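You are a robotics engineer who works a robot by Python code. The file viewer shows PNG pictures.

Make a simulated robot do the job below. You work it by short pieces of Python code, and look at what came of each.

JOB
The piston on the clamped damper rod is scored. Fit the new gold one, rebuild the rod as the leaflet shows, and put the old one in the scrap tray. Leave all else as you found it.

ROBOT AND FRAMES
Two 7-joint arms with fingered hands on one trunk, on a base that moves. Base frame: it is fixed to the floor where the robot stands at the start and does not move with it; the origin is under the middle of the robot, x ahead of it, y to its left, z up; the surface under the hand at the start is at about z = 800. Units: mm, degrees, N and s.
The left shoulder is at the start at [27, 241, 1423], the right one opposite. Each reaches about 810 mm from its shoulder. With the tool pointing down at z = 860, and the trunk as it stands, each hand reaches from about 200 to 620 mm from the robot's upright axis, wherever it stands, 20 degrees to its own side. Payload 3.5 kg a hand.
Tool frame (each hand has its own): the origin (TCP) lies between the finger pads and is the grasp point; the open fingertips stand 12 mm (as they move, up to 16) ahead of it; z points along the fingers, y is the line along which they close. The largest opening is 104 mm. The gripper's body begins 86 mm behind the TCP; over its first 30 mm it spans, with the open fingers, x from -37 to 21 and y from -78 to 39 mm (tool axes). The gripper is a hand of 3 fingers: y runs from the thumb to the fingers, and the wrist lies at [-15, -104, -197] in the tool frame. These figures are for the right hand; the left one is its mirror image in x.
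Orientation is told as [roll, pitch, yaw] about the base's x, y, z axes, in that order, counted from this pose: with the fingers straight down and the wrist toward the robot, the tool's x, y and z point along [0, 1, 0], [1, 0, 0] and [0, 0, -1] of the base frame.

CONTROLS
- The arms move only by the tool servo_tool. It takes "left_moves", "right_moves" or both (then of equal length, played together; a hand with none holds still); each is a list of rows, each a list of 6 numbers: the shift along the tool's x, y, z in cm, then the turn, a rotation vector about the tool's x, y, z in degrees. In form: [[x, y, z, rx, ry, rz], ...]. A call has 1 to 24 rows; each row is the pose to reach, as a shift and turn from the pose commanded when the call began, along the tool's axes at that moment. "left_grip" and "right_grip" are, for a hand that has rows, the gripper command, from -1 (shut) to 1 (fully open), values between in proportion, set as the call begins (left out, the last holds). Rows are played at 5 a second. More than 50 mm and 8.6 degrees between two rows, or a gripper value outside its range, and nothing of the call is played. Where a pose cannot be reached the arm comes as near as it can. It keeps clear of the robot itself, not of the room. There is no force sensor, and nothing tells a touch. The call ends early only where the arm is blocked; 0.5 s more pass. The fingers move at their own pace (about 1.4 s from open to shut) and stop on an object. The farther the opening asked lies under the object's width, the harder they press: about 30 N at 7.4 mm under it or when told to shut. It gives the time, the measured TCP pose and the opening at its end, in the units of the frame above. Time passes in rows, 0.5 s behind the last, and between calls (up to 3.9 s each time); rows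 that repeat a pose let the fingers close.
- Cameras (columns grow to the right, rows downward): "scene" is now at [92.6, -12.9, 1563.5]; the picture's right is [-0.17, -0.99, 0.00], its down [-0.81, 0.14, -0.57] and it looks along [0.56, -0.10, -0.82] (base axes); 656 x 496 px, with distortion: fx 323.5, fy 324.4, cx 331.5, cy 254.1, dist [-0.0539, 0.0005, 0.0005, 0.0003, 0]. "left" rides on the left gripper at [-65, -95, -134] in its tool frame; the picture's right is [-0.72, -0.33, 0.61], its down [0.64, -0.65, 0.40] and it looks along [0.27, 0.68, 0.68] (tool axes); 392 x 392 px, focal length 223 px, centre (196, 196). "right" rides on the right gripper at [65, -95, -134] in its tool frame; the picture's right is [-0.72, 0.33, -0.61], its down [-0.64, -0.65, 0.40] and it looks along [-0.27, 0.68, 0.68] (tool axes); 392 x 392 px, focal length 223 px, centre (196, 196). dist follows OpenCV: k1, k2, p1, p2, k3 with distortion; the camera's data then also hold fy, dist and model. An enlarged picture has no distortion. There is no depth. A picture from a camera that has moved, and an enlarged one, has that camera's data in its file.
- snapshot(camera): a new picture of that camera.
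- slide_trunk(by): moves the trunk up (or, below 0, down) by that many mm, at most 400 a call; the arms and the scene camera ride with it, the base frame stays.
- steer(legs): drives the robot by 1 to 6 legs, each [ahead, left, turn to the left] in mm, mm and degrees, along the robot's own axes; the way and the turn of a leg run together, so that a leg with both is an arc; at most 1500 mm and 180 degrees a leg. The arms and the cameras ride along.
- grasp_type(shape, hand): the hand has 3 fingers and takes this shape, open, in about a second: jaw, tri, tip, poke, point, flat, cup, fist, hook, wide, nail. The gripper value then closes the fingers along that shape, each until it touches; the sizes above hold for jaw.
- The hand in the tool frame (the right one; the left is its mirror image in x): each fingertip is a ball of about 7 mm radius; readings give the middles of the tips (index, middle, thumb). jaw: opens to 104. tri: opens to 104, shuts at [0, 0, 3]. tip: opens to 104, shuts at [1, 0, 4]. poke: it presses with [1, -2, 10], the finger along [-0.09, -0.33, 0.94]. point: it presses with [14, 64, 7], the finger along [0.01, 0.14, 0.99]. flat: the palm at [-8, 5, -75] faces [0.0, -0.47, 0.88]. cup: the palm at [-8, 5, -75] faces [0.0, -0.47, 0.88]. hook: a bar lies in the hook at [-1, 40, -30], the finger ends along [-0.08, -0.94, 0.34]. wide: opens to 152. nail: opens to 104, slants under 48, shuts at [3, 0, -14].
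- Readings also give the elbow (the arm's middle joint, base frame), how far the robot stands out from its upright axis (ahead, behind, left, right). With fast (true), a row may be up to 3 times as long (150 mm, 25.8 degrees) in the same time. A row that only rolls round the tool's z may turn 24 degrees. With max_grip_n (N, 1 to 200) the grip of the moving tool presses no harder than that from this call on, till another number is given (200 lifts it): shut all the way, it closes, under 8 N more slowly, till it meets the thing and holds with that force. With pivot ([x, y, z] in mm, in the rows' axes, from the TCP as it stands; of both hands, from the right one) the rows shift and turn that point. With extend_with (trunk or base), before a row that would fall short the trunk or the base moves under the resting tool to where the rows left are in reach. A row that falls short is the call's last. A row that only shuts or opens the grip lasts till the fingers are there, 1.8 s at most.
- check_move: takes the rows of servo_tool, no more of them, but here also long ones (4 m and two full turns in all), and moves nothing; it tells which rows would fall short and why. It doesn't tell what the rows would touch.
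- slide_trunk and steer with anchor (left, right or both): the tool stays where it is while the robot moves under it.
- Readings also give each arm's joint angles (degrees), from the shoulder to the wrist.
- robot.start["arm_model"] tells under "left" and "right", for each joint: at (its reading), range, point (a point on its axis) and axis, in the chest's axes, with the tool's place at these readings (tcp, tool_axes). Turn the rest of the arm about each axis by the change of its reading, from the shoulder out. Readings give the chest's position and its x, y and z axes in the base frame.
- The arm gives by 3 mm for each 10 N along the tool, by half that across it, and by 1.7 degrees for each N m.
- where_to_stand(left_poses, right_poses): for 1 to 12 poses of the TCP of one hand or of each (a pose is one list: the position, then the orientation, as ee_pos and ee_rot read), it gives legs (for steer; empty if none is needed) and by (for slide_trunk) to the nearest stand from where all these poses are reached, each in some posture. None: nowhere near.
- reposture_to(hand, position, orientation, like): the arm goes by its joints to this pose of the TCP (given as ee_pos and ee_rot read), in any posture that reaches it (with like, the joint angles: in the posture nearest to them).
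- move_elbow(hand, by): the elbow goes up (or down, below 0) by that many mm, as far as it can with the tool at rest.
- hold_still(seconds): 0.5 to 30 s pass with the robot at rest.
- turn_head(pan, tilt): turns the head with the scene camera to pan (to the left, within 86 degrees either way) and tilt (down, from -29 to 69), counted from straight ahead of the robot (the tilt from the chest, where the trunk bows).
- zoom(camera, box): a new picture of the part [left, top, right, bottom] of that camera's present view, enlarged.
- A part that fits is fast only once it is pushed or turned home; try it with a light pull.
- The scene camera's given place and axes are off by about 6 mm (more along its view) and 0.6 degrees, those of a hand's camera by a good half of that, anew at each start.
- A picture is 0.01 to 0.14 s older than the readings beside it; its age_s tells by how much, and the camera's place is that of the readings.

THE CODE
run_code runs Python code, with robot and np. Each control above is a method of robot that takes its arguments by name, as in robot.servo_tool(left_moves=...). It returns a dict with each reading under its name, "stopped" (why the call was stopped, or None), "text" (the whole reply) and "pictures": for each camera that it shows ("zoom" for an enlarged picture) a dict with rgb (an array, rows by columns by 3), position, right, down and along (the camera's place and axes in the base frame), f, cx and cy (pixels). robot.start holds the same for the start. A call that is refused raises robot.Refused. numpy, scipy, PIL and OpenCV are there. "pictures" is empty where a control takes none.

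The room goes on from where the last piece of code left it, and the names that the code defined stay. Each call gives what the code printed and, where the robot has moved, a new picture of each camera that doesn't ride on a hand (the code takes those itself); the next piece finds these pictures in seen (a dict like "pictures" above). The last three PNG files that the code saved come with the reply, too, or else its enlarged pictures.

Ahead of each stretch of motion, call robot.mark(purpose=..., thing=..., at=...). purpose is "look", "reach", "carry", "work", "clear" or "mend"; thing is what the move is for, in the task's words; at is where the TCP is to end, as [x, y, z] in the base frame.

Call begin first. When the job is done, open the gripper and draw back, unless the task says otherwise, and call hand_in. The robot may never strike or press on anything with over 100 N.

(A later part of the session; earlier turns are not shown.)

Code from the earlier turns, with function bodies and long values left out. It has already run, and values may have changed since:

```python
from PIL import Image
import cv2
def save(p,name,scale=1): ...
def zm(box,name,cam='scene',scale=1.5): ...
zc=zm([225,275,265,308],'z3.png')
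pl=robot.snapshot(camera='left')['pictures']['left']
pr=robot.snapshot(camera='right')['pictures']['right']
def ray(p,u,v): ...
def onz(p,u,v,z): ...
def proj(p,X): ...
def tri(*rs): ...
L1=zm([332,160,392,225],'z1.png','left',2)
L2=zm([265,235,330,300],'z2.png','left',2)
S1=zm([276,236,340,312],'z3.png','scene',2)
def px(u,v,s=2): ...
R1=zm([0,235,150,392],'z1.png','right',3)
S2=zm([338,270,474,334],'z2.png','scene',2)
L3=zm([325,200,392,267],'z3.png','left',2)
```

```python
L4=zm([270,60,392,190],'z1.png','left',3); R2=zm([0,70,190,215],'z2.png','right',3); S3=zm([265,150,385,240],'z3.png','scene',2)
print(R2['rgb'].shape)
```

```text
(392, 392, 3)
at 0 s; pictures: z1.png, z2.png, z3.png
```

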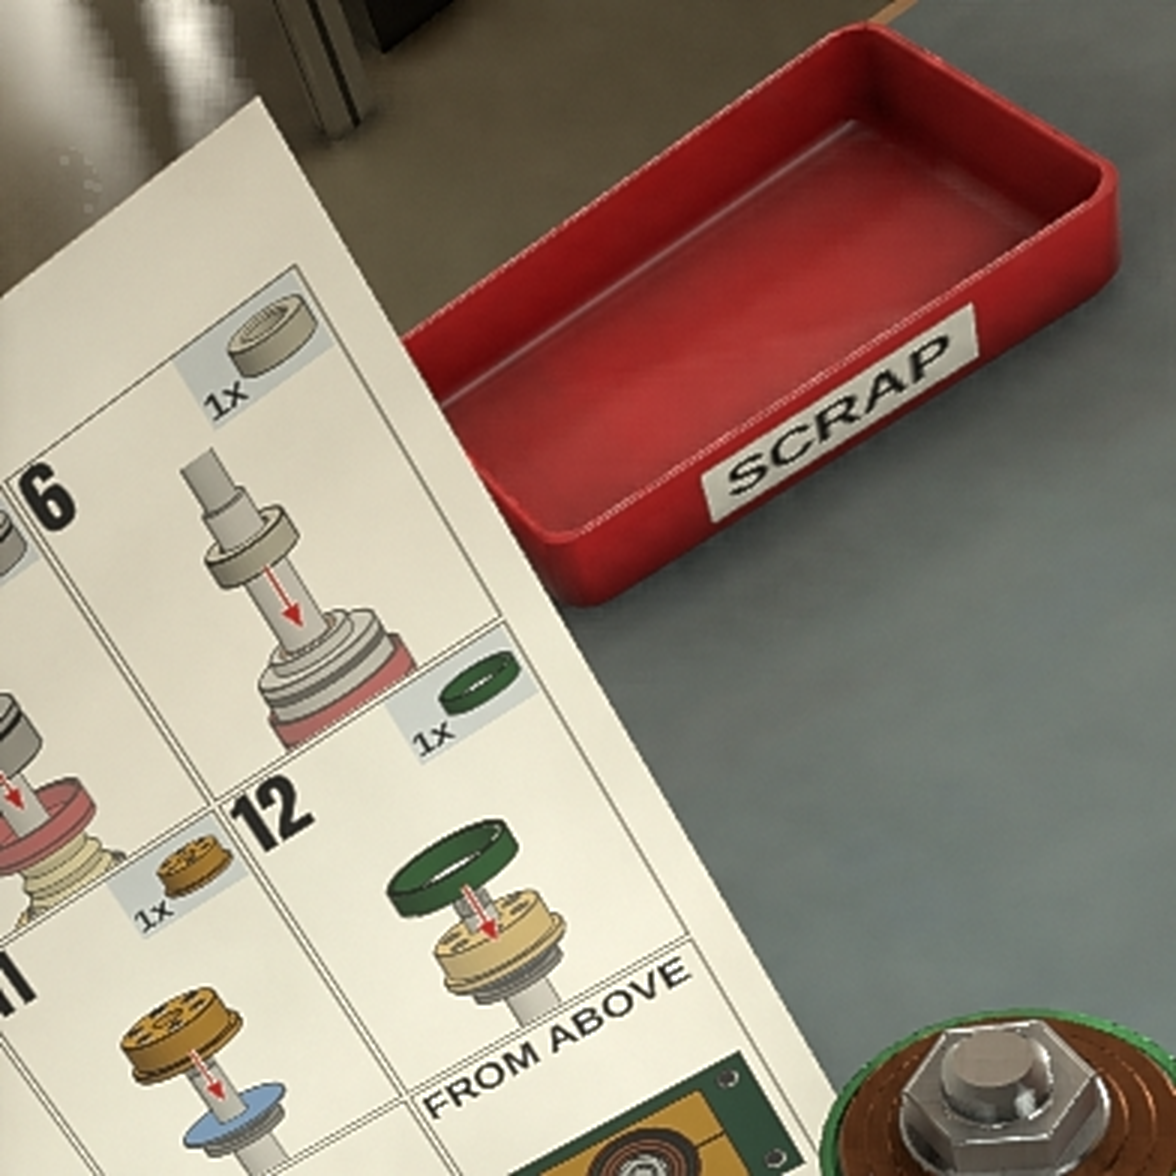

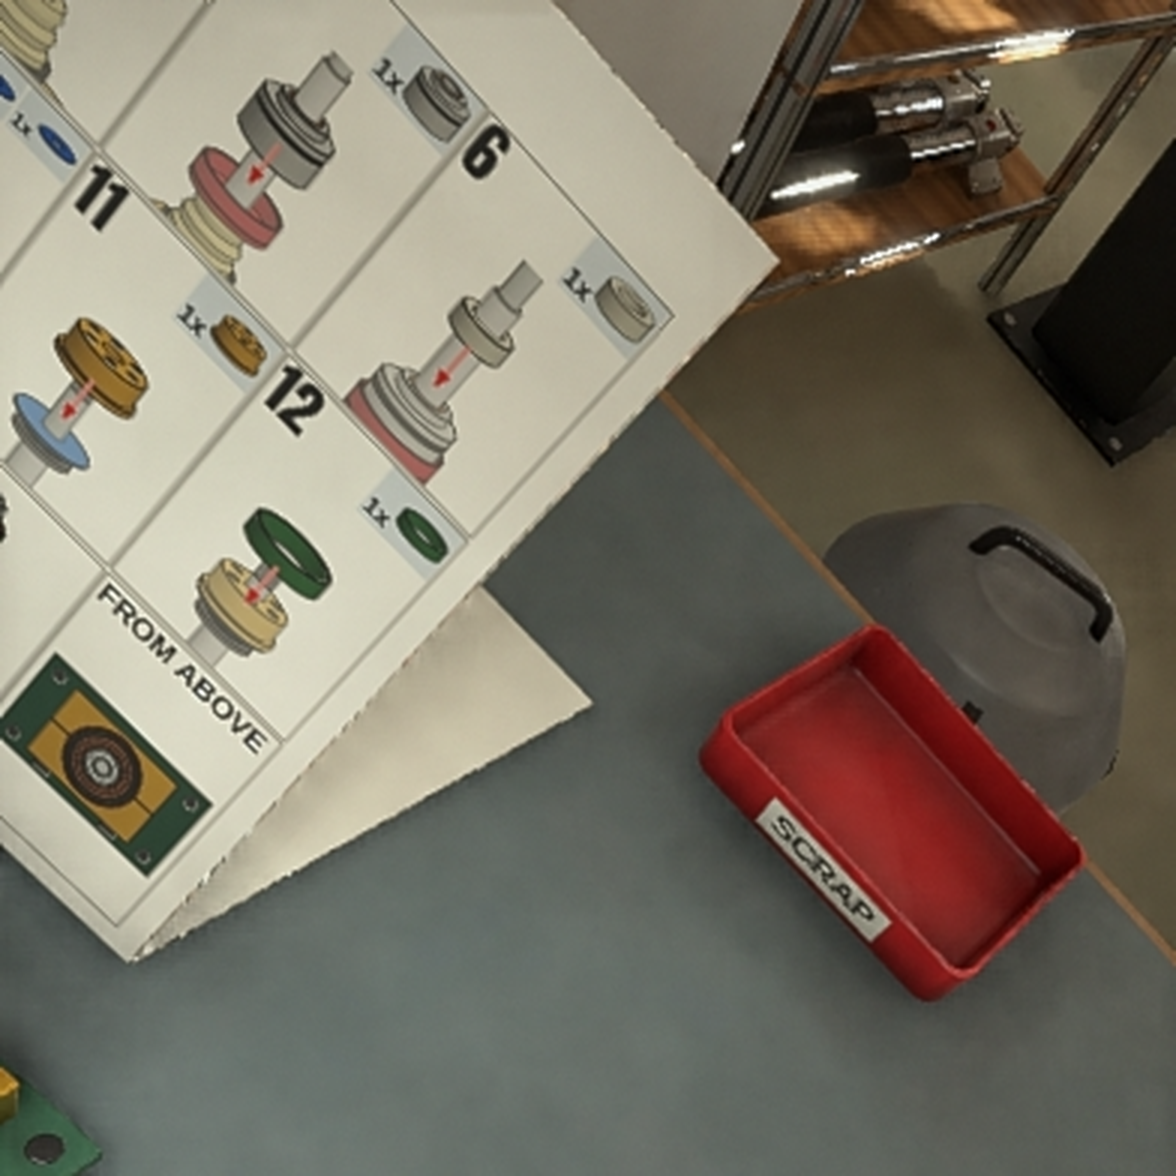

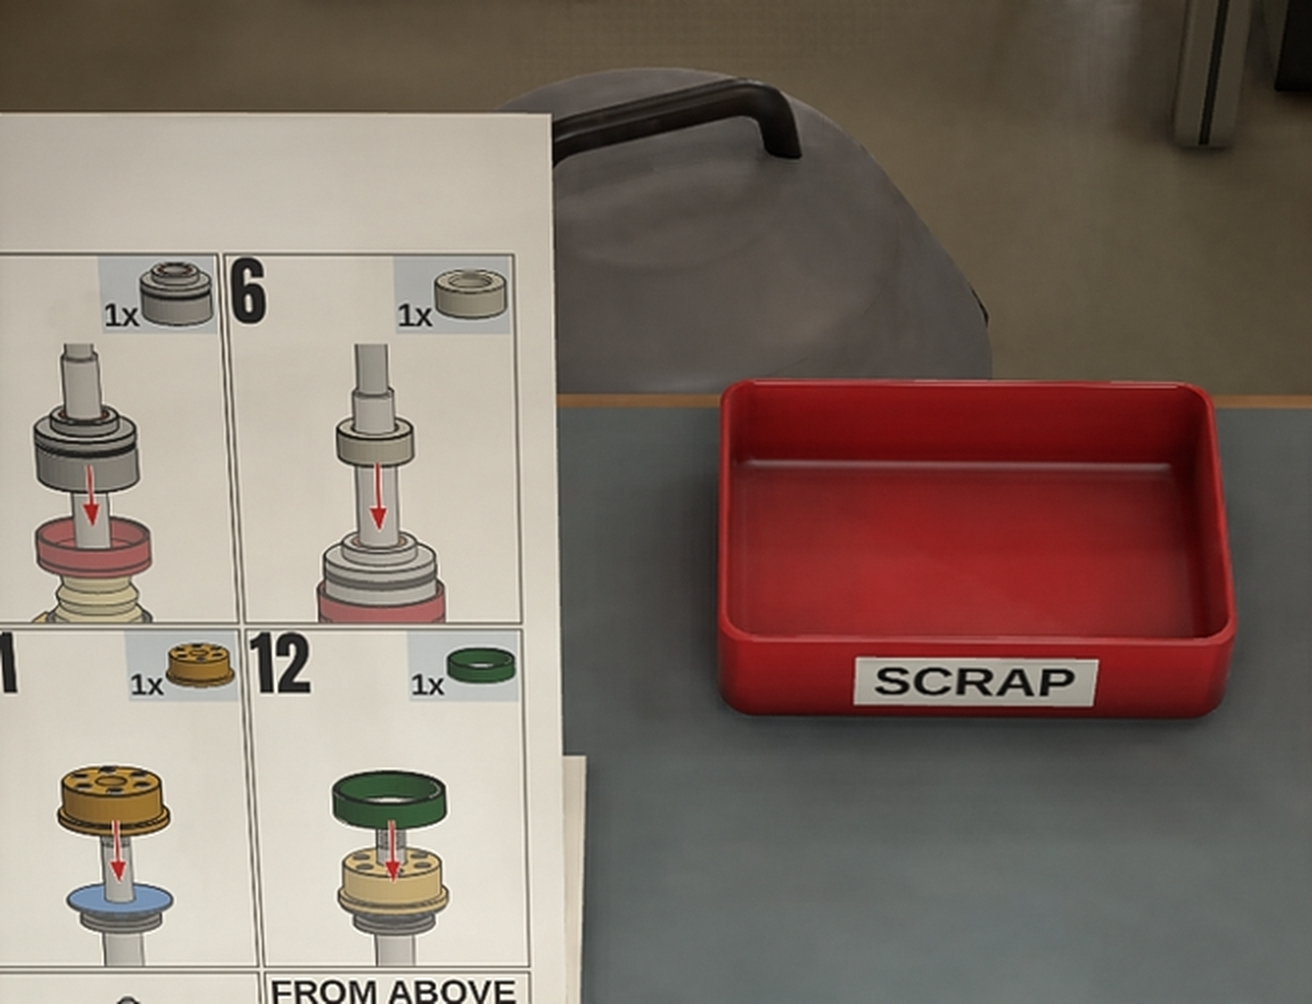

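```python
from scipy.optimize import least_squares
from scipy.spatial.transform import Rotation as Rot
OBS=[]
def add(p,cam,s,d,sig=1.0):
    for k,(u,v) in d.items(): OBS.append((p,cam,k,*px(u,v,s),sig))
add(L1,'left',2,{'rod':(540,205)}); add(S1,'scene',2,{'rod':(627,100),'bs_fl':(441,636),'bs_nl':(423,865),'bs_fr':(947,636),'bs_nr':(948,864),'lf_br':(779,435),'lf_gbr':(734,406)})
add(L2,'left',2,{'gold':(322,329)}); add(zc,'scene',1.5,{'gold':(467,330)})
add(L3,'left',2,{'bs_fl':(227,346),'bs_nl':(418,612)})
add(R1,'right',3,{'F1':(213,186),'F2':(426,375),'F3':(629,557),'F4':(821,732),'F5':(1006,901),'N2':(259,982),'rsF1':(144,144),'rsF2':(1033,938)},0.7)
add(S2,'scene',2,{'F1':(141,335),'F2':(376,335),'F3':(611,335),'F4':(846,335),'F5':(1081,335),'N1':(156,651),'N2':(407,651),'N3':(657,651),'N4':(908,651),'N5':(1159,651),'rsF1':(70,366),'rsF2':(1131,364)})
add(L4,'left',3,{'lf_tr':(258,96),'lf_gtr':(296,265),'lf_x1':(213,803),'lf_x2':(406,1096),'lf_e1':(503,619),'lf_e2':(689,937),'sc_tl':(702,476),'sc_tr':(973,303),'sc_bl':(714,523),'sc_br':(978,357)},0.7)
add(R2,'right',3,{'lf_tr':(780,261),'lf_gtr':(675,320),'lf_x1':(290,350),'lf_x2':(108,569),'lf_e1':(471,536),'lf_e2':(280,741),'sc_tl':(775,798),'sc_tr':(891,921),'sc_bl':(755,821),'sc_br':(873,942),'bs_fr':(44,1148),'lf_gbr':(115,924),'lf_foot':(593,704)},0.7)
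add(S3,'scene',2,{'lf_tr':(551,114),'lf_gtr':(514,255),'lf_x1':(241,626),'lf_x2':(261,969),'lf_e1':(522,626),'lf_e2':(529,969),'sc_tl':(854,657),'sc_tr':(1099,659),'sc_bl':(855,704),'sc_br':(1094,706),'lf_foot':(586,757)})
CAMS=['scene','left','right']
CE={c:np.zeros(6) for c in CAMS}
def corr(p,cam,e=None):
    e=CE[cam] if e is None else e
    M=np.stack([p['right'],p['down'],p['along']],1); U,_,Vt=np.linalg.svd(M); M=U@Vt
    M2=M@Rot.from_rotvec(np.radians(e[3:])).as_matrix()
    q=dict(p); q['position']=p['position']+M@e[:3]; q['right'],q['down'],q['along']=M2.T
    return q
PT={}
def BA(extra=None,verbose=True):
    names=sorted({o[2] for o in OBS})
    names=[n for n in names if sum(o[2]==n for o in OBS)>=2]
    obs=[o for o in OBS if o[2] in names]
    for n in names:
        if n not in PT: PT[n]=tri(*[ray(o[0],o[3],o[4]) for o in obs if o[2]==n])[0]
    x0=np.concatenate([CE[c] for c in CAMS]+[PT[n] for n in names])
    pri={'scene':[4,4,6,.4,.4,.4],'left':[2.2,2.2,3,.22,.22,.22],'right':[2.2,2.2,3,.22,.22,.22]}
    def f(x):
        ce={c:x[6*i:6*i+6] for i,c in enumerate(CAMS)}; P={n:x[18+3*i:21+3*i] for i,n in enumerate(names)}
        cache={}; r=[]
        for p,c,n,u,v,s in obs:
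            if id(p) not in cache: cache[id(p)]=corr(p,c,ce[c])
            r+=list((proj(cache[id(p)],P[n])-[u,v])/s)
        for c in CAMS: r+=list(ce[c]/pri[c])
        pg=[P[n][2] for n in names if n[0] in 'FN' and len(n)==2]; r+=list((np.array(pg)-np.mean(pg))/0.2)
        pg=[P[n][2] for n in names if n.startswith('bs_')]; r+=list((np.array(pg)-np.mean(pg))/0.2)
        if extra: r+=list(extra(P,ce))
        return np.array(r)
    s=least_squares(f,x0); x=s.x
    cov=np.linalg.inv(s.jac.T@s.jac); sd=np.sqrt(np.diag(cov))
    for i,c in enumerate(CAMS):
        CE[c]=x[6*i:6*i+6]; print(c,CE[c],sd[6*i:6*i+6])
    for i,n in enumerate(names):
        PT[n]=x[18+3*i:21+3*i]
        if verbose is True or (verbose and n in verbose): print(n,PT[n],sd[18+3*i:21+3*i])
    r=s.fun[:2*len(obs)].reshape(-1,2); print('rms',np.sqrt((r**2).mean()))
    for o,rr in zip(obs,r):
        if np.abs(rr).max()>2: print('  out',o[1],o[2],rr)
BA()
```

```text
scene [ 28.21  -7.87 -31.38  -0.08  -1.28  -0.74] [2.19 2.25 4.46 0.17 0.16 0.15]
left [ 3.21 -2.34 -9.5  -1.3  -0.96  0.01] [1.82 1.67 2.14 0.16 0.18 0.16]
right [-12.57  -8.94   8.68  -1.54   1.93   0.77] [1.75 1.76 2.38 0.17 0.17 0.16]
F1 [ 501.35 -148.83  817.82] [2.98 2.31 6.82]
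F2 [ 489.35 -214.25  817.84] [2.9  2.77 6.82]
F3 [ 477.2  -280.22  817.86] [2.83 3.38 6.82]
F4 [ 464.78 -346.35  817.9 ] [2.78 4.07 6.82]
F5 [ 452.25 -412.94  817.95] [2.74 4.82 6.82]
N2 [ 388.73 -237.21  817.74] [2.32 2.94 6.81]
bs_fl [544.25  14.99 787.07] [3.43 2.26 7.35]
bs_fr [527.88 -90.63 787.14] [3.26 2.13 7.35]
bs_nl [490.35  23.28 787.06] [2.94 2.27 7.35]
gold [545.22 150.25 792.08] [3.59 3.29 7.59]
lf_e1 [675.41 -69.32 956.91] [4.57 1.97 5.33]
lf_e2 [632.65 -61.36 875.93] [4.22 2.03 6.34]
lf_foot [813.76 -94.98 744.56] [ 8.11  2.5  10.22]
lf_gbr [593.68 -53.43 787.22] [4.03 2.14 7.65]
lf_gtr [ 718.2   -77.37 1034.64] [4.97 1.95 4.45]
lf_tr [ 732.42  -89.11 1062.19] [5.12 1.96 4.16]
lf_x1 [690.54  -2.29 952.79] [4.76 2.09 5.4 ]
lf_x2 [648.35   5.93 869.64] [4.42 2.19 6.47]
rod [ 509.12  -38.98 1015.53] [2.82 1.79 4.46]
rsF1 [ 507.56 -129.75  791.97] [3.11 2.26 7.44]
rsF2 [ 447.44 -428.42  809.82] [2.77 5.03 7.17]
sc_bl [ 791.82 -179.19  779.54] [7.01 2.92 8.82]
sc_br [ 780.03 -252.19  778.23] [6.92 3.64 8.91]
sc_tl [ 789.82 -178.44  803.47] [6.88 2.87 8.36]
sc_tr [ 776.68 -250.5   803.62] [6.76 3.57 8.42]
rms 7.726904960939389
  out scene bs_fr [-5.84 -1.31]
  out scene lf_gbr [-2.83 -2.23]
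  out right F1 [2.09 6.76]
  out right F2 [4.58 6.61]
  out right F3 [6.49 5.33]
  out right F4 [8.   3.18]
  out right F5 [ 8.33 -0.01]
  out right N2 [-34.93 -32.52]
  out right rsF1 [2.51 6.19]
  out right rsF2 [6.92 2.32]
  out scene F1 [-7.26 -4.22]
  out scene F2 [-8.9  -1.63]
  out scene F3 [-9.06  1.08]
  out scene F4 [-8.31  4.14]
  out scene F5 [-6.16  7.26]
  out scene N2 [59.39 -3.77]
  out scene rsF1 [-7.18 -2.88]
  out scene rsF2 [-6.4   3.27]
  out right lf_tr [ 3.99 -1.64]
  out right lf_gtr [ 3.42 -1.99]
  out right lf_x2 [-1.7   3.03]
  out right lf_e1 [0.14 2.1 ]
  out right lf_e2 [-0.09  3.34]
  out right sc_tl [-2.86 -2.54]
  out right sc_tr [-2.47 -2.5 ]
  out right sc_bl [-2.13 -2.71]
  out right sc_br [-3.33 -3.33]
  out right bs_fr [3.79 7.72]
  out right lf_gbr [0.46 5.39]
  out scene lf_tr [-2.44  2.82]
  out scene lf_gtr [-1.98  2.01]
  out scene lf_e1 [-2.53 -0.88]
  out scene lf_e2 [-2.34 -1.84]
  out scene sc_tl [ 3.99 -0.17]
  out scene sc_tr [2.71 0.53]
  out scene sc_bl [3.35 0.29]
  out scene sc_br [3.57 0.8 ]
at 0 s; pictures: none, as the robot has not moved
```

```python
OBS=[(o[0],o[1],'N3',*o[3:]) if (o[1]=='right' and o[2]=='N2') else o for o in OBS]
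PT={}; CE={c:np.zeros(6) for c in CAMS}
BA()
```

```text
scene [ 1.59 -4.56 -1.94  0.59  0.26 -0.14] [2.13 2.24 4.14 0.17 0.16 0.15]
left [ 1.05  2.31 -5.   -0.27  0.13 -0.19] [1.81 1.68 2.13 0.17 0.18 0.16]
right [-0.31 -1.74  4.82 -0.1   0.08  0.44] [1.79 1.78 2.35 0.17 0.18 0.17]
F1 [ 493.18 -144.04  845.94] [2.88 2.24 6.5 ]
F2 [ 482.73 -206.27  845.94] [2.81 2.67 6.5 ]
F3 [ 472.07 -268.75  845.93] [2.75 3.23 6.5 ]
F4 [ 461.11 -331.19  845.94] [2.7  3.88 6.5 ]
F5 [ 450.05 -393.97  845.95] [2.68 4.58 6.5 ]
N3 [ 381.88 -253.73  845.92] [2.26 3.06 6.49]
bs_fl [530.56  10.79 831.41] [3.24 2.17 6.8 ]
bs_fr [513.64 -87.79 831.41] [3.08 2.05 6.79]
bs_nl [481.12  19.34 831.4 ] [2.81 2.18 6.8 ]
gold [531.39 133.75 839.49] [3.36 3.06 6.92]
lf_e1 [656.31 -68.15 980.21] [4.34 1.93 5.04]
lf_e2 [613.69 -60.64 908.01] [3.98 1.97 5.93]
lf_foot [751.46 -93.26 824.76] [6.41 2.29 8.07]
lf_gbr [573.01 -53.71 834.09] [3.73 2.05 6.98]
lf_gtr [ 698.62  -75.73 1051.52] [4.72 1.9  4.23]
lf_tr [ 712.63  -86.89 1077.14] [4.86 1.92 3.97]
lf_x1 [667.24  -5.05 980.15] [4.47 2.02 5.06]
lf_x2 [625.28   2.01 906.89] [4.13 2.1  5.98]
rod [ 498.03  -34.53 1039.07] [2.71 1.77 4.22]
rsF1 [ 496.62 -125.76  828.82] [2.96 2.18 6.94]
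rsF2 [ 447.86 -413.09  828.73] [2.74 4.88 7.01]
sc_bl [ 751.3  -169.79  832.61] [6.21 2.7  7.76]
sc_br [ 741.62 -237.3   829.88] [6.18 3.34 7.91]
sc_tl [ 750.91 -169.34  852.61] [6.13 2.67 7.41]
sc_tr [ 739.43 -235.91  851.94] [6.06 3.27 7.51]
rms 0.3549981188577896
at 0 s; pictures: none, as the robot has not moved
```

```python
def circ(c,z,r,n=120):
    a=np.linspace(0,2*np.pi,n,endpoint=False)
    return np.stack([c[0]+r*np.cos(a),c[1]+r*np.sin(a),np.full(n,z)],1)
def fit_rz(p,cam,s,pts,c,z0):
    q=corr(p,cam)
    def f(x): return [np.hypot(*(onz(q,*px(u,v,s),x[1])[:2]-c[:2]))-x[0] for u,v in pts]
    so=least_squares(f,[15,z0]); return so.x, np.abs(so.fun).max()
def fit_c(p,cam,s,pts,z):
    q=corr(p,cam); P=np.array([onz(q,*px(u,v,s),z)[:2] for u,v in pts])
    so=least_squares(lambda x:np.hypot(*(P-x[:2]).T)-x[2],[*P.mean(0),10]); return so.x,np.abs(so.fun).max()
def overlay(p,cam,name,s,circles=(),points=(),lines=(),crop=None):
    q=corr(p,cam); im=np.array(Image.fromarray(p['rgb']).resize((int(p['rgb'].shape[1]*s),int(p['rgb'].shape[0]*s)),Image.LANCZOS))
    T=lambda X:(proj(q,X)+.5)*s-.5
    for c,z,r in circles:
        for u,v in T(circ(c,z,r,72)): cv2.circle(im,(int(round(u*16)),int(round(v*16))),14,(0,255,255),-1,cv2.LINE_AA,4)
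    for X in points:
        u,v=T(X); cv2.drawMarker(im,(int(round(u)),int(round(v))),(255,0,255),cv2.MARKER_CROSS,12,1)
    for A,B in lines:
        a,b=T(A),T(B); cv2.line(im,tuple(int(round(t)) for t in a),tuple(int(round(t)) for t in b),(255,255,0),1,cv2.LINE_AA)
    if crop: im=im[crop[1]:crop[3],crop[0]:crop[2]]
    if name: Image.fromarray(im).save(name)
    return im
S4=robot.zoom(camera='scene',box=[287,238,327,268])['pictures']['zoom']; save(S4,'z1.png',2)
save(L1,'z2.png',3)
save(zc,'z3.png',2)
```

```text
at 0 s; pictures: z1.png, z2.png, z3.png
```

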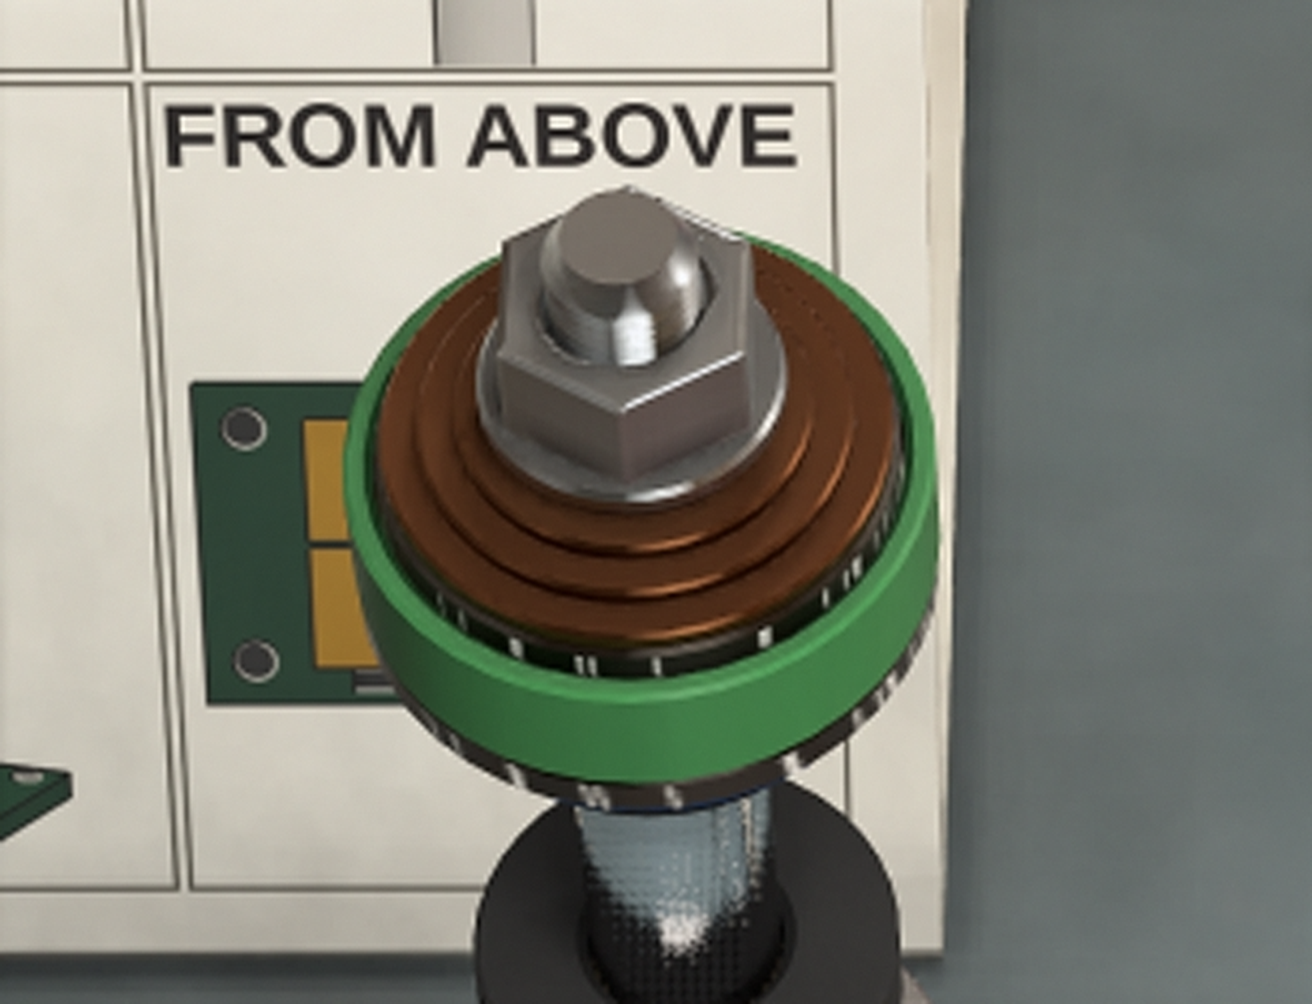

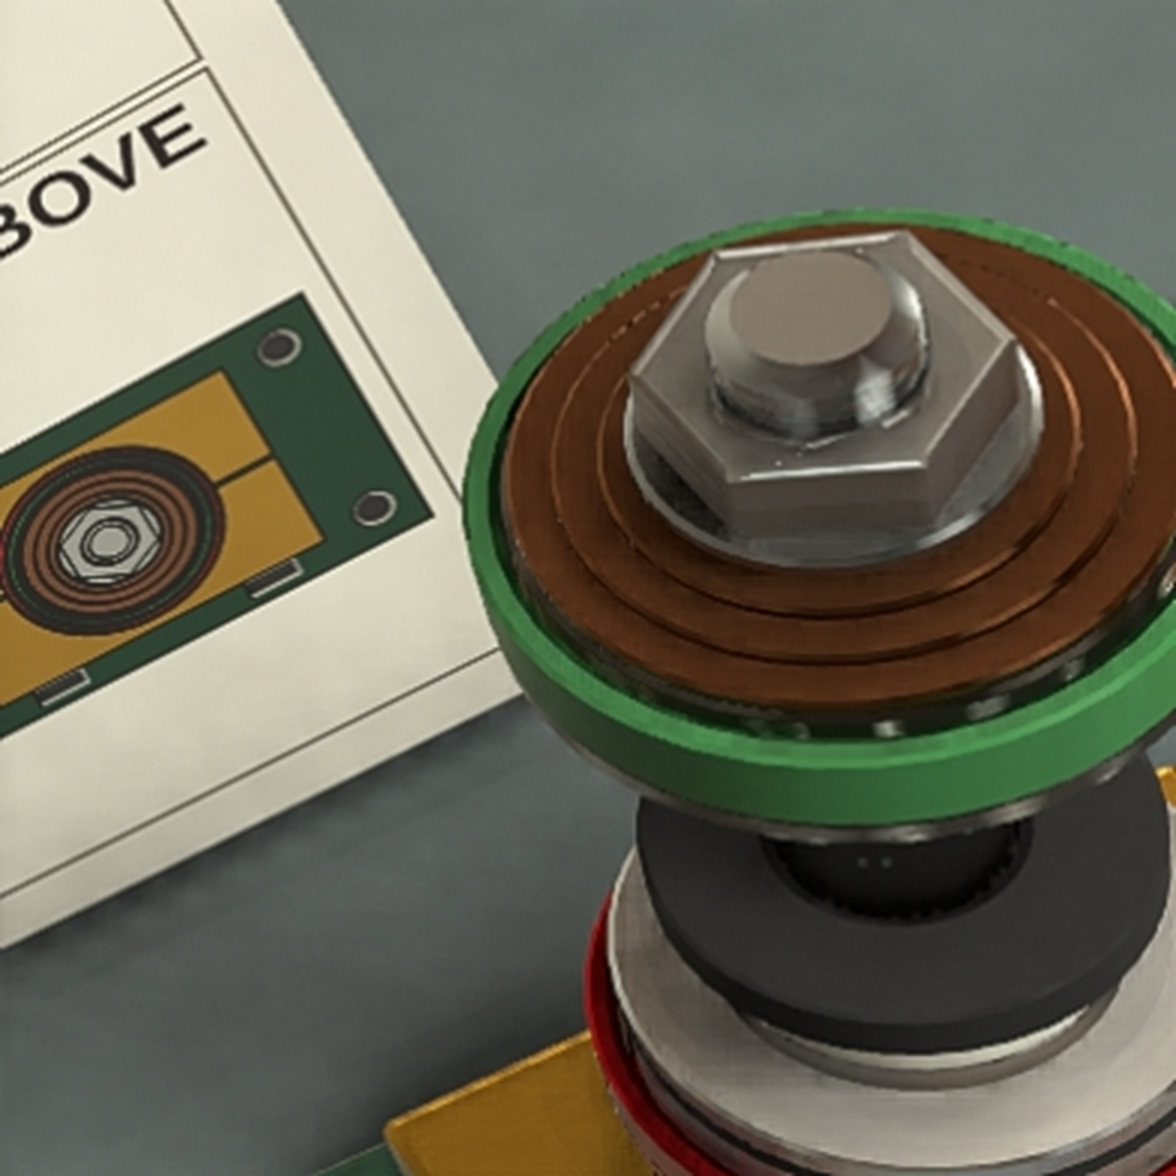

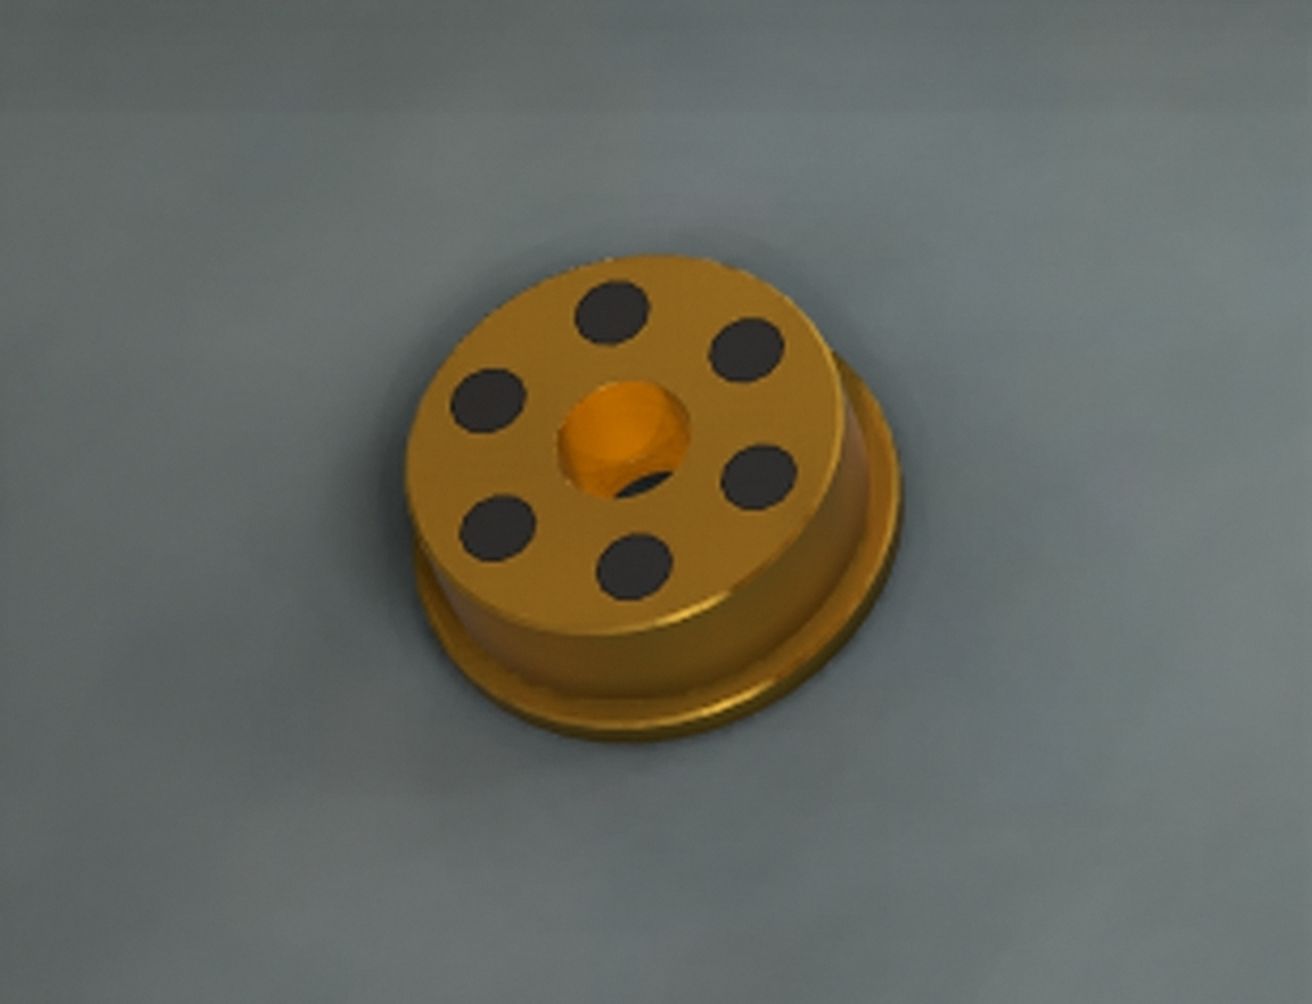

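```python
c=onz(corr(S4,'scene'),*px(619,236),PT['rod'][2]); print(c)
E={'tip':[(559,236),(680,236),(619,189),(619,283)],
'washer_top':[(477,375),(786,372),(635,493),(530,466),(730,463)],
'shim3':[(456,405),(811,410),(636,546),(530,520),(750,508)],
'shim2':[(416,420),(853,420),(636,590),(520,562),(770,554)],
'shim1':[(378,440),(897,440),(640,635),(500,601),(790,598)],
'band_top_out':[(345,470),(935,460),(640,703),(480,663),(810,655),(400,338),(880,330)],
'band_top_in':[(366,470),(914,460),(640,681),(490,645),(800,636)],
'band_bot':[(640,781),(500,752),(790,745),(400,670),(900,655)],
'flange_bot':[(650,808),(520,788),(790,780),(420,718),(900,690)]}
for k,v in E.items(): print(k,fit_rz(S4,'scene',2,v,c,1020))
q=corr(S4,'scene')
for z in (1031,1032,1033):
    H=np.array([onz(q,*px(u,v),z) for u,v in [(498,355),(622,411),(748,354),(748,240),(504,242)]]); 
    print(z,H[:,:2]-c[:2],np.hypot(*(H[:,:2]-c[:2]).T),np.degrees(np.arctan2(H[:,1]-c[1],H[:,0]-c[0])))
g=PT['gold']
for k,v in {'gtop':[(406,470),(841,410),(660,254),(590,635),(750,582),(500,305)],'ghole':[(557,447),(690,428),(632,380),(610,499)],'gfl_top':[(898,480),(640,728),(770,688),(500,692)],'gfl_bot':[(904,495),(630,743),(790,690),(500,708)]}.items(): print(k,fit_rz(zc,'scene',2,v,g,835))
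f1=PT['F1']
for k,v in {'pin':[(126,335),(157,335),(141,321),(141,349)],'sh':[(108,347),(172,347),(140,375)],'base':[(108,367),(171,367),(140,395)]}.items(): print(k,fit_rz(S2,'scene',2,v,f1,835))
for n in ['N1','N2','N4','N5']:
    o=[o for o in OBS if o[2]==n][0]; PT[n]=onz(corr(S2,'scene'),o[3],o[4],f1[2]); print(n,PT[n])
R0=np.array([[0,1,0],[1,0,0],[0,0,-1.]]).T
def RM(rpy): return Rot.from_euler('xyz',rpy,degrees=True).as_matrix()@R0
def rows_from(P0,M0,poses):
    return [[*(M0.T@(np.array(P)-P0)/10),*np.degrees(Rot.from_matrix(M0.T@M).as_rotvec())] for P,M in poses]
st=robot.start; P0=np.array(st['right_ee_pos']); M0=RM(st['right_ee_rot'])
for sg in (1,-1):
    poses=[([498,-34.5,1030],RM([0,0,sg*y])) for y in range(0,180,15)]
    print(robot.check_move(right_moves=rows_from(P0,M0,poses))['text'])
```

```text
[ 498.34  -34.58 1039.07]
tip (array([   9.  , 1028.04]), np.float64(4.922521920249853))
washer_top (array([  11.51, 1022.83]), np.float64(0.0588055262234608))
shim3 (array([  13.3 , 1018.76]), np.float64(0.10344240328101861))
shim2 (array([  16.38, 1017.38]), np.float64(0.3819823013687369))
shim1 (array([  19.48, 1015.94]), np.float64(0.5724627590206701))
band_top_out (array([  22.01, 1010.92]), np.float64(0.4335650249371952))
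band_top_in (array([  20.64, 1011.79]), np.float64(0.2856233495269933))
band_bot (array([  21.97, 1000.39]), np.float64(0.10674259561264066))
flange_bot (array([ 22.03, 996.46]), np.float64(0.24688351911319018))
1031 [[-3.22  9.84]
 [-9.81  1.52]
 [-6.23 -8.25]
 [ 4.18 -9.67]
 [ 7.04  8.16]] [10.36  9.92 10.34 10.53 10.78] [ 108.12  171.17 -127.05  -66.63   49.21]
1032 [[ -3.97   9.86]
 [-10.54   1.56]
 [ -6.97  -8.2 ]
 [  3.42  -9.61]
 [  6.28   8.18]] [10.63 10.65 10.76 10.2  10.31] [ 111.92  171.6  -130.37  -70.43   52.51]
1033 [[ -4.71   9.88]
 [-11.27   1.59]
 [ -7.71  -8.15]
 [  2.66  -9.56]
 [  5.51   8.2 ]] [10.95 11.38 11.21  9.92  9.88] [ 115.5   171.97 -133.42  -74.46   56.1 ]
gtop (array([ 19.68, 839.14]), np.float64(0.14009344661395318))
ghole (array([  6.07, 839.6 ]), np.float64(0.16406456409225978))
gfl_top (array([ 21.75, 824.87]), np.float64(0.3336383502024489))
gfl_bot (array([ 22.2 , 823.09]), np.float64(0.08773621912631668))
pin (array([  8.7 , 832.24]), np.float64(4.911927404590918))
sh (array([  8.66, 839.81]), np.float64(0.1483773406732638))
base (array([  8.68, 829.02]), np.float64(0.41289204172108107))
N1 [ 403.27 -128.38  845.94]
N2 [ 392.48 -190.81  845.94]
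N4 [ 370.91 -315.6   845.94]
N5 [ 360.09 -378.21  845.94]
right hand would fall short: row 10, 11, 12 (row 10: the arm is stretched; short by 2.0 mm and 15.0 degrees; the last pose is in reach with the trunk moved by -200.0 mm; with extend_with the robot looks for a place from which the rows are in reach)
right fingertips at the last pose, as now bent (base frame): [[440.0, -26.0, 1027.0], [444.0, -9.0, 1026.0], [555.0, -50.0, 1028.0]]
right hand would fall short: row 8, 9, 10, 11, 12 (row 8: joint 2 at its end (1 is at the shoulder); short by 0.0 mm and 17.0 degrees; no clear posture reaches the last pose from here; it does with the base 100.0 mm ahead and 0.0 to the left and the trunk moved by -150.0; it does with the tool turned by [8.0, -29.0, 0.0] degrees about the base axes; with extend_with the robot looks for a place from which the rows are in reach)
right fingertips at the last pose, as now bent (base frame): [[443.0, -56.0, 1027.0], [438.0, -40.0, 1026.0], [555.0, -20.0, 1028.0]]
at 0 s; pictures: scene
```

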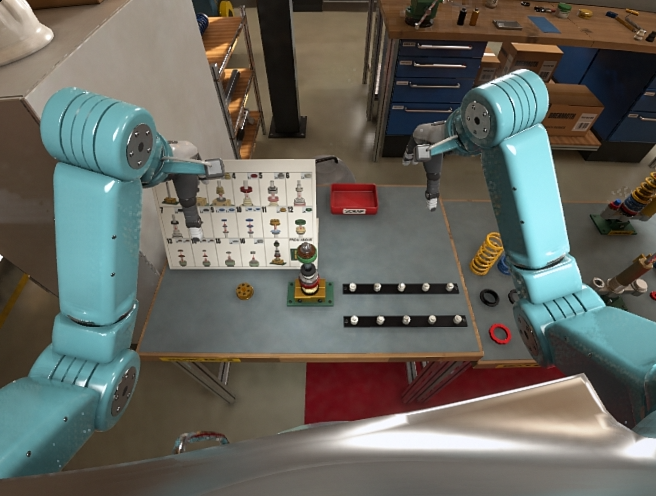

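```python
q=corr(S3,'scene')
for uv in [(722,640),(1232,640),(1212,385),(722,383)]: print(onz(q,*px(*uv),858))
qs=corr(robot.start['pictures']['scene'],'scene')
for uv in [(138,356),(482,357)]: print('table front',onz(qs,*uv,823))
rp=[[498,-34.5,1033,0,0,y] for y in (-38,22,82,142)]+[[493,-144,840,0,0,0],[403,-128,840,0,0,0],[472,-269,840,0,0,0],[382,-254,840,0,0,0]]
lp=[[531,134,835,0,0,-45]]*8
print(robot.where_to_stand(right_poses=rp)['text'])
print(robot.where_to_stand(right_poses=[[778,-208,842,0,0,0]])['text'])
print(robot.where_to_stand(right_poses=rp+[[778,-208,842,0,0,0]])['text'])
print(robot.where_to_stand(left_poses=[[531,134,835,0,0,-45],[531,134,835,0,0,-90],[498,-34.5,1010,0,0,-60]])['text'])
for pose in ([778,-208,842,0,0,0],[778,-208,842,0,-20,0],[493,-144,840,0,0,0],[493,-144,840,0,0,60],[403,-128,840,0,0,60]):
    print(pose,robot.check_move(right_moves=rows_from(P0,M0,[(pose[:3],RM(pose[3:]))]))['text'])
```

```text
[ 758.31 -133.17  858.  ]
[ 734.66 -272.12  858.  ]
[ 834.73 -292.3   858.  ]
[ 859.56 -150.81  858.  ]
table front [402.6  389.15 823.  ]
table front [ 264.33 -406.19  823.  ]
legs: [[150.0, 75.0, 0.0]]
by: 0.0
legs: [[75.0, 0.0, 0.0]]
by: -400.0
legs: [[150.0, 0.0, 0.0], [0.0, 0.0, 30.0]]
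by: 0.0
legs: []
by: -300.0
[778, -208, 842, 0, 0, 0] right hand would fall short: row 1 (row 1: the arm is stretched; short by 184.0 mm and 0.0 degrees; the last pose is in reach with the trunk moved by -400.0 mm; with extend_with the robot looks for a place from which the rows are in reach)
right fingertips at the last pose, as now bent (base frame): [[836.0, -203.0, 839.0], [837.0, -220.0, 838.0], [719.0, -209.0, 840.0]]
[778, -208, 842, 0, -20, 0] right hand would fall short: row 1 (row 1: the arm is stretched; short by 158.0 mm and 7.0 degrees; the last pose is in reach with the trunk moved by -300.0 mm; with extend_with the robot looks for a place from which the rows are in reach)
right fingertips at the last pose, as now bent (base frame): [[834.0, -203.0, 859.0], [835.0, -220.0, 858.0], [723.0, -209.0, 820.0]]
[493, -144, 840, 0, 0, 0] every row is in reach
right fingertips at the last pose, as now bent (base frame): [[551.0, -139.0, 837.0], [552.0, -156.0, 836.0], [434.0, -145.0, 838.0]]
[493, -144, 840, 0, 0, 60] every row is in reach
right fingertips at the last pose, as now bent (base frame): [[517.0, -91.0, 837.0], [532.0, -99.0, 836.0], [463.0, -196.0, 838.0]]
[403, -128, 840, 0, 0, 60] every row is in reach
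right fingertips at the last pose, as now bent (base frame): [[427.0, -75.0, 837.0], [442.0, -83.0, 836.0], [373.0, -180.0, 838.0]]
at 0 s; pictures: scene
```

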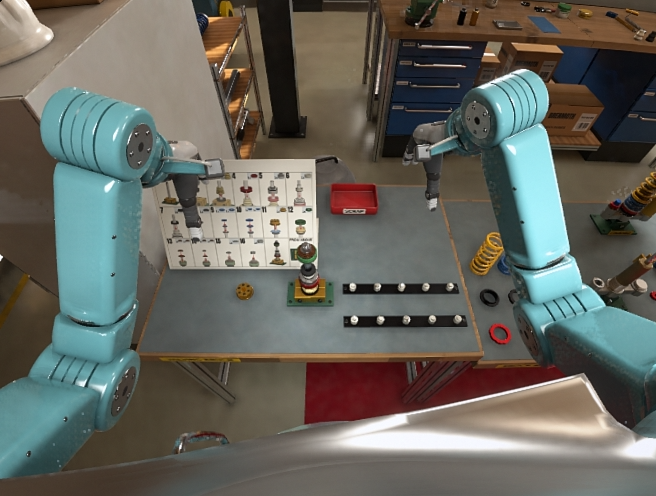

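```python
CMD={}; LAST={}
def upd(r,reset=()):
    LAST.update({k:v for k,v in r.items() if k not in('pictures','text')})
    for h in reset: CMD[h]=(np.array(r[h+'_ee_pos'],float),RM(r[h+'_ee_rot']))
def meas(h): return np.array(LAST[h+'_ee_pos'],float),RM(LAST[h+'_ee_rot'])
robot.mark(purpose='reach',thing='nut on the damper rod',at=[488,-243,1084])
r=robot.slide_trunk(by=-100); print(r['text']); upd(r,('left','right'))
P0,M0=CMD['right']
for sg in (1,-1):
    poses=[([498,-34.5,1033],RM([0,0,sg*y])) for y in range(0,180,15)]
    print(robot.check_move(right_moves=rows_from(P0,M0,poses))['text'])
```

```text
clock: 1.8
left_ee_pos: [465.7, 126.3, 1112.6]
left_ee_rot: [0.1, 0.0, 0.1]
left_gripper_width: 103.9
left_shape: jaw
left_fingertips: [[-6.8, 57.3, 3.2], [10.9, 58.7, 3.9], [-0.1, -59.2, 2.2]]
left_joint angles: [40.5, 11.3, -29.2, 120.5, 11.1, -114.9, 34.3]
left_elbow: [240.2, 284.3, 1102.6]
right_ee_pos: [488.0, -243.2, 1085.4]
right_ee_rot: [0.0, -0.1, 0.0]
right_gripper_width: 103.5
right_shape: jaw
right_fingertips: [[6.6, 57.9, 3.2], [-10.8, 58.6, 4.3], [-0.2, -59.8, 1.7]]
right_joint angles: [31.6, 20.8, -10.9, 118.1, 19.1, -104.4, 19.5]
right_elbow: [201.4, -344.9, 1089.1]
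trunk travel left (down, up): [-417.0, 337.0]
robot x, y, heading: [2.6, -3.0, 0.1]
stands out: [564.0, 240.0, 350.0, 407.0]
chest position: [18.2, 0.1, 1324.7]
chest axes: [[0.9987, 0.0, -0.0513], [0.0, 1.0, 0.0001], [0.0513, -0.0001, 0.9987]]
head pan, tilt: [-9.9, 55.3]
right hand would fall short: row 11, 12 (row 11: the arm is stretched; short by 2.0 mm and 4.0 degrees; the last pose is in reach with the trunk moved by -100.0 mm; with extend_with the robot looks for a place from which the rows are in reach)
right fingertips at the last pose, as now bent (base frame): [[440.0, -26.0, 1029.0], [444.0, -9.0, 1028.0], [555.0, -51.0, 1030.0]]
right hand would fall short: row 9, 10, 11, 12 (row 9: joint 2, 6 at its end (1 is at the shoulder); short by 1.0 mm and 6.0 degrees; no clear posture reaches the last pose from here; it does with the base 100.0 mm ahead and 0.0 to the left; it does with the tool turned by [8.0, -29.0, 0.0] degrees about the base axes; with extend_with the robot looks for a place from which the rows are in reach)
right fingertips at the last pose, as now bent (base frame): [[444.0, -56.0, 1029.0], [438.0, -40.0, 1028.0], [555.0, -20.0, 1030.0]]
at 2 s; pictures: scene
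```

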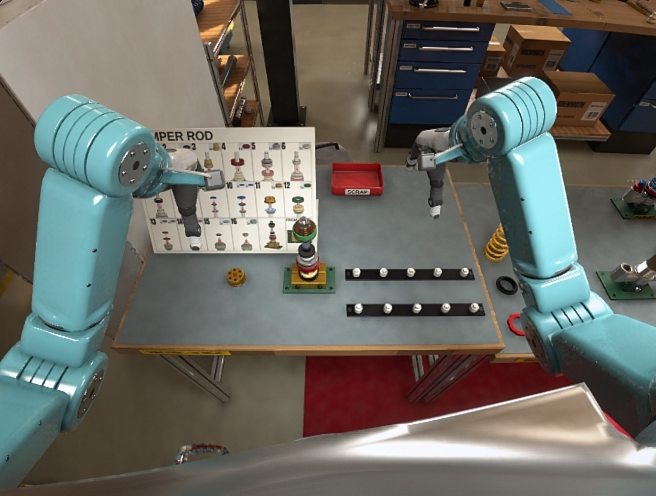

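```python
def zat(cam,X,half=None,base=None):
    p=base or robot.snapshot(camera=cam)['pictures'][cam]
    q=corr(p,cam); u,v=proj(q,X)
    if 'dist' in p:
        x,y=(u-p['cx'])/p['f'],(v-p['cy'])/p['f']; r2=x*x+y*y; k=1+p['dist'][0]*r2
        u,v=p['cx']+p['f']*x*k,p['cy']+p['fy']*y*k
    H,W=p['rgb'].shape[:2]; hw=half or W/12; hh=hw*H/W
    if not(0<u<W and 0<v<H) or (np.asarray(X)-q['position'])@q['along']<0: return None
    u=np.clip(u,hw,W-hw); v=np.clip(v,hh,H-hh)
    return robot.zoom(camera=cam,box=[float(u-hw),float(v-hh),float(u+hw),float(v+hh)])['pictures']['zoom']
SH={}
def sheet(items,name,cols=5,T=260,s=2):
    # items: (cam,pointname); tile centred on the predicted place, enlarged s times
    global SH; SH={}; tiles=[]; bases={}
    for cam,n in items:
        if cam not in bases: bases[cam]=robot.snapshot(camera=cam)['pictures'][cam]
        z=zat(cam,PT[n],base=bases[cam])
        if z is None: continue
        u,v=proj(corr(z,cam),PT[n]); i=len(tiles)
        ox,oy=(i%cols)*T,(i//cols)*T
        A=np.array([[s,0,T/2-s*u],[0,s,T/2-s*v]],float)
        t=cv2.warpAffine(z['rgb'],A,(T,T),flags=cv2.INTER_CUBIC)
        cv2.putText(t,cam[0]+':'+n,(3,14),0,0.5,(255,255,0),1,cv2.LINE_AA)
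        tiles.append(t); SH[(cam,n)]=(z,u,v,ox+T/2,oy+T/2,s)
    while len(tiles)%cols: tiles.append(np.zeros((T,T,3),np.uint8))
    Image.fromarray(np.vstack([np.hstack(tiles[i:i+cols]) for i in range(0,len(tiles),cols)])).save(name)
    print({k:v[3:5] for k,v in SH.items()})
def pick(cam,d,sig=0.8):
    for n,(U,V) in d.items():
        z,u,v,cx,cy,s=SH[(cam,n)]; OBS.append((z,cam,n,u+(U-cx)/s,v+(V-cy)/s,sig))
sheet([('scene',n) for n in ['rod','gold','F1','F3','F5','N1','N3','bs_fl','bs_nl','bs_fr','lf_tr']]+[('left',n) for n in ['gold','bs_fl','lf_x1','lf_x2','lf_tr','rod']]+[('right',n) for n in ['F1','F2','F3','F4','lf_x2','lf_gbr','sc_tr','sc_tl']],'z1.png')
```

```text
{('scene', 'rod'): (130.0, 130.0), ('scene', 'gold'): (390.0, 130.0), ('scene', 'F1'): (650.0, 130.0), ('scene', 'F3'): (910.0, 130.0), ('scene', 'F5'): (1170.0, 130.0), ('scene', 'N1'): (130.0, 390.0), ('scene', 'N3'): (390.0, 390.0), ('scene', 'bs_fl'): (650.0, 390.0), ('scene', 'bs_nl'): (910.0, 390.0), ('scene', 'bs_fr'): (1170.0, 390.0), ('scene', 'lf_tr'): (130.0, 650.0), ('left', 'gold'): (390.0, 650.0), ('left', 'bs_fl'): (650.0, 650.0), ('left', 'lf_x1'): (910.0, 650.0), ('left', 'lf_x2'): (1170.0, 650.0), ('left', 'lf_tr'): (130.0, 910.0), ('left', 'rod'): (390.0, 910.0), ('right', 'F1'): (650.0, 910.0), ('right', 'F2'): (910.0, 910.0), ('right', 'F3'): (1170.0, 910.0), ('right', 'F4'): (130.0, 1170.0), ('right', 'lf_x2'): (390.0, 1170.0), ('right', 'lf_gbr'): (650.0, 1170.0), ('right', 'sc_tr'): (910.0, 1170.0), ('right', 'sc_tl'): (1170.0, 1170.0)}
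at 2 s; pictures: z1.png
```

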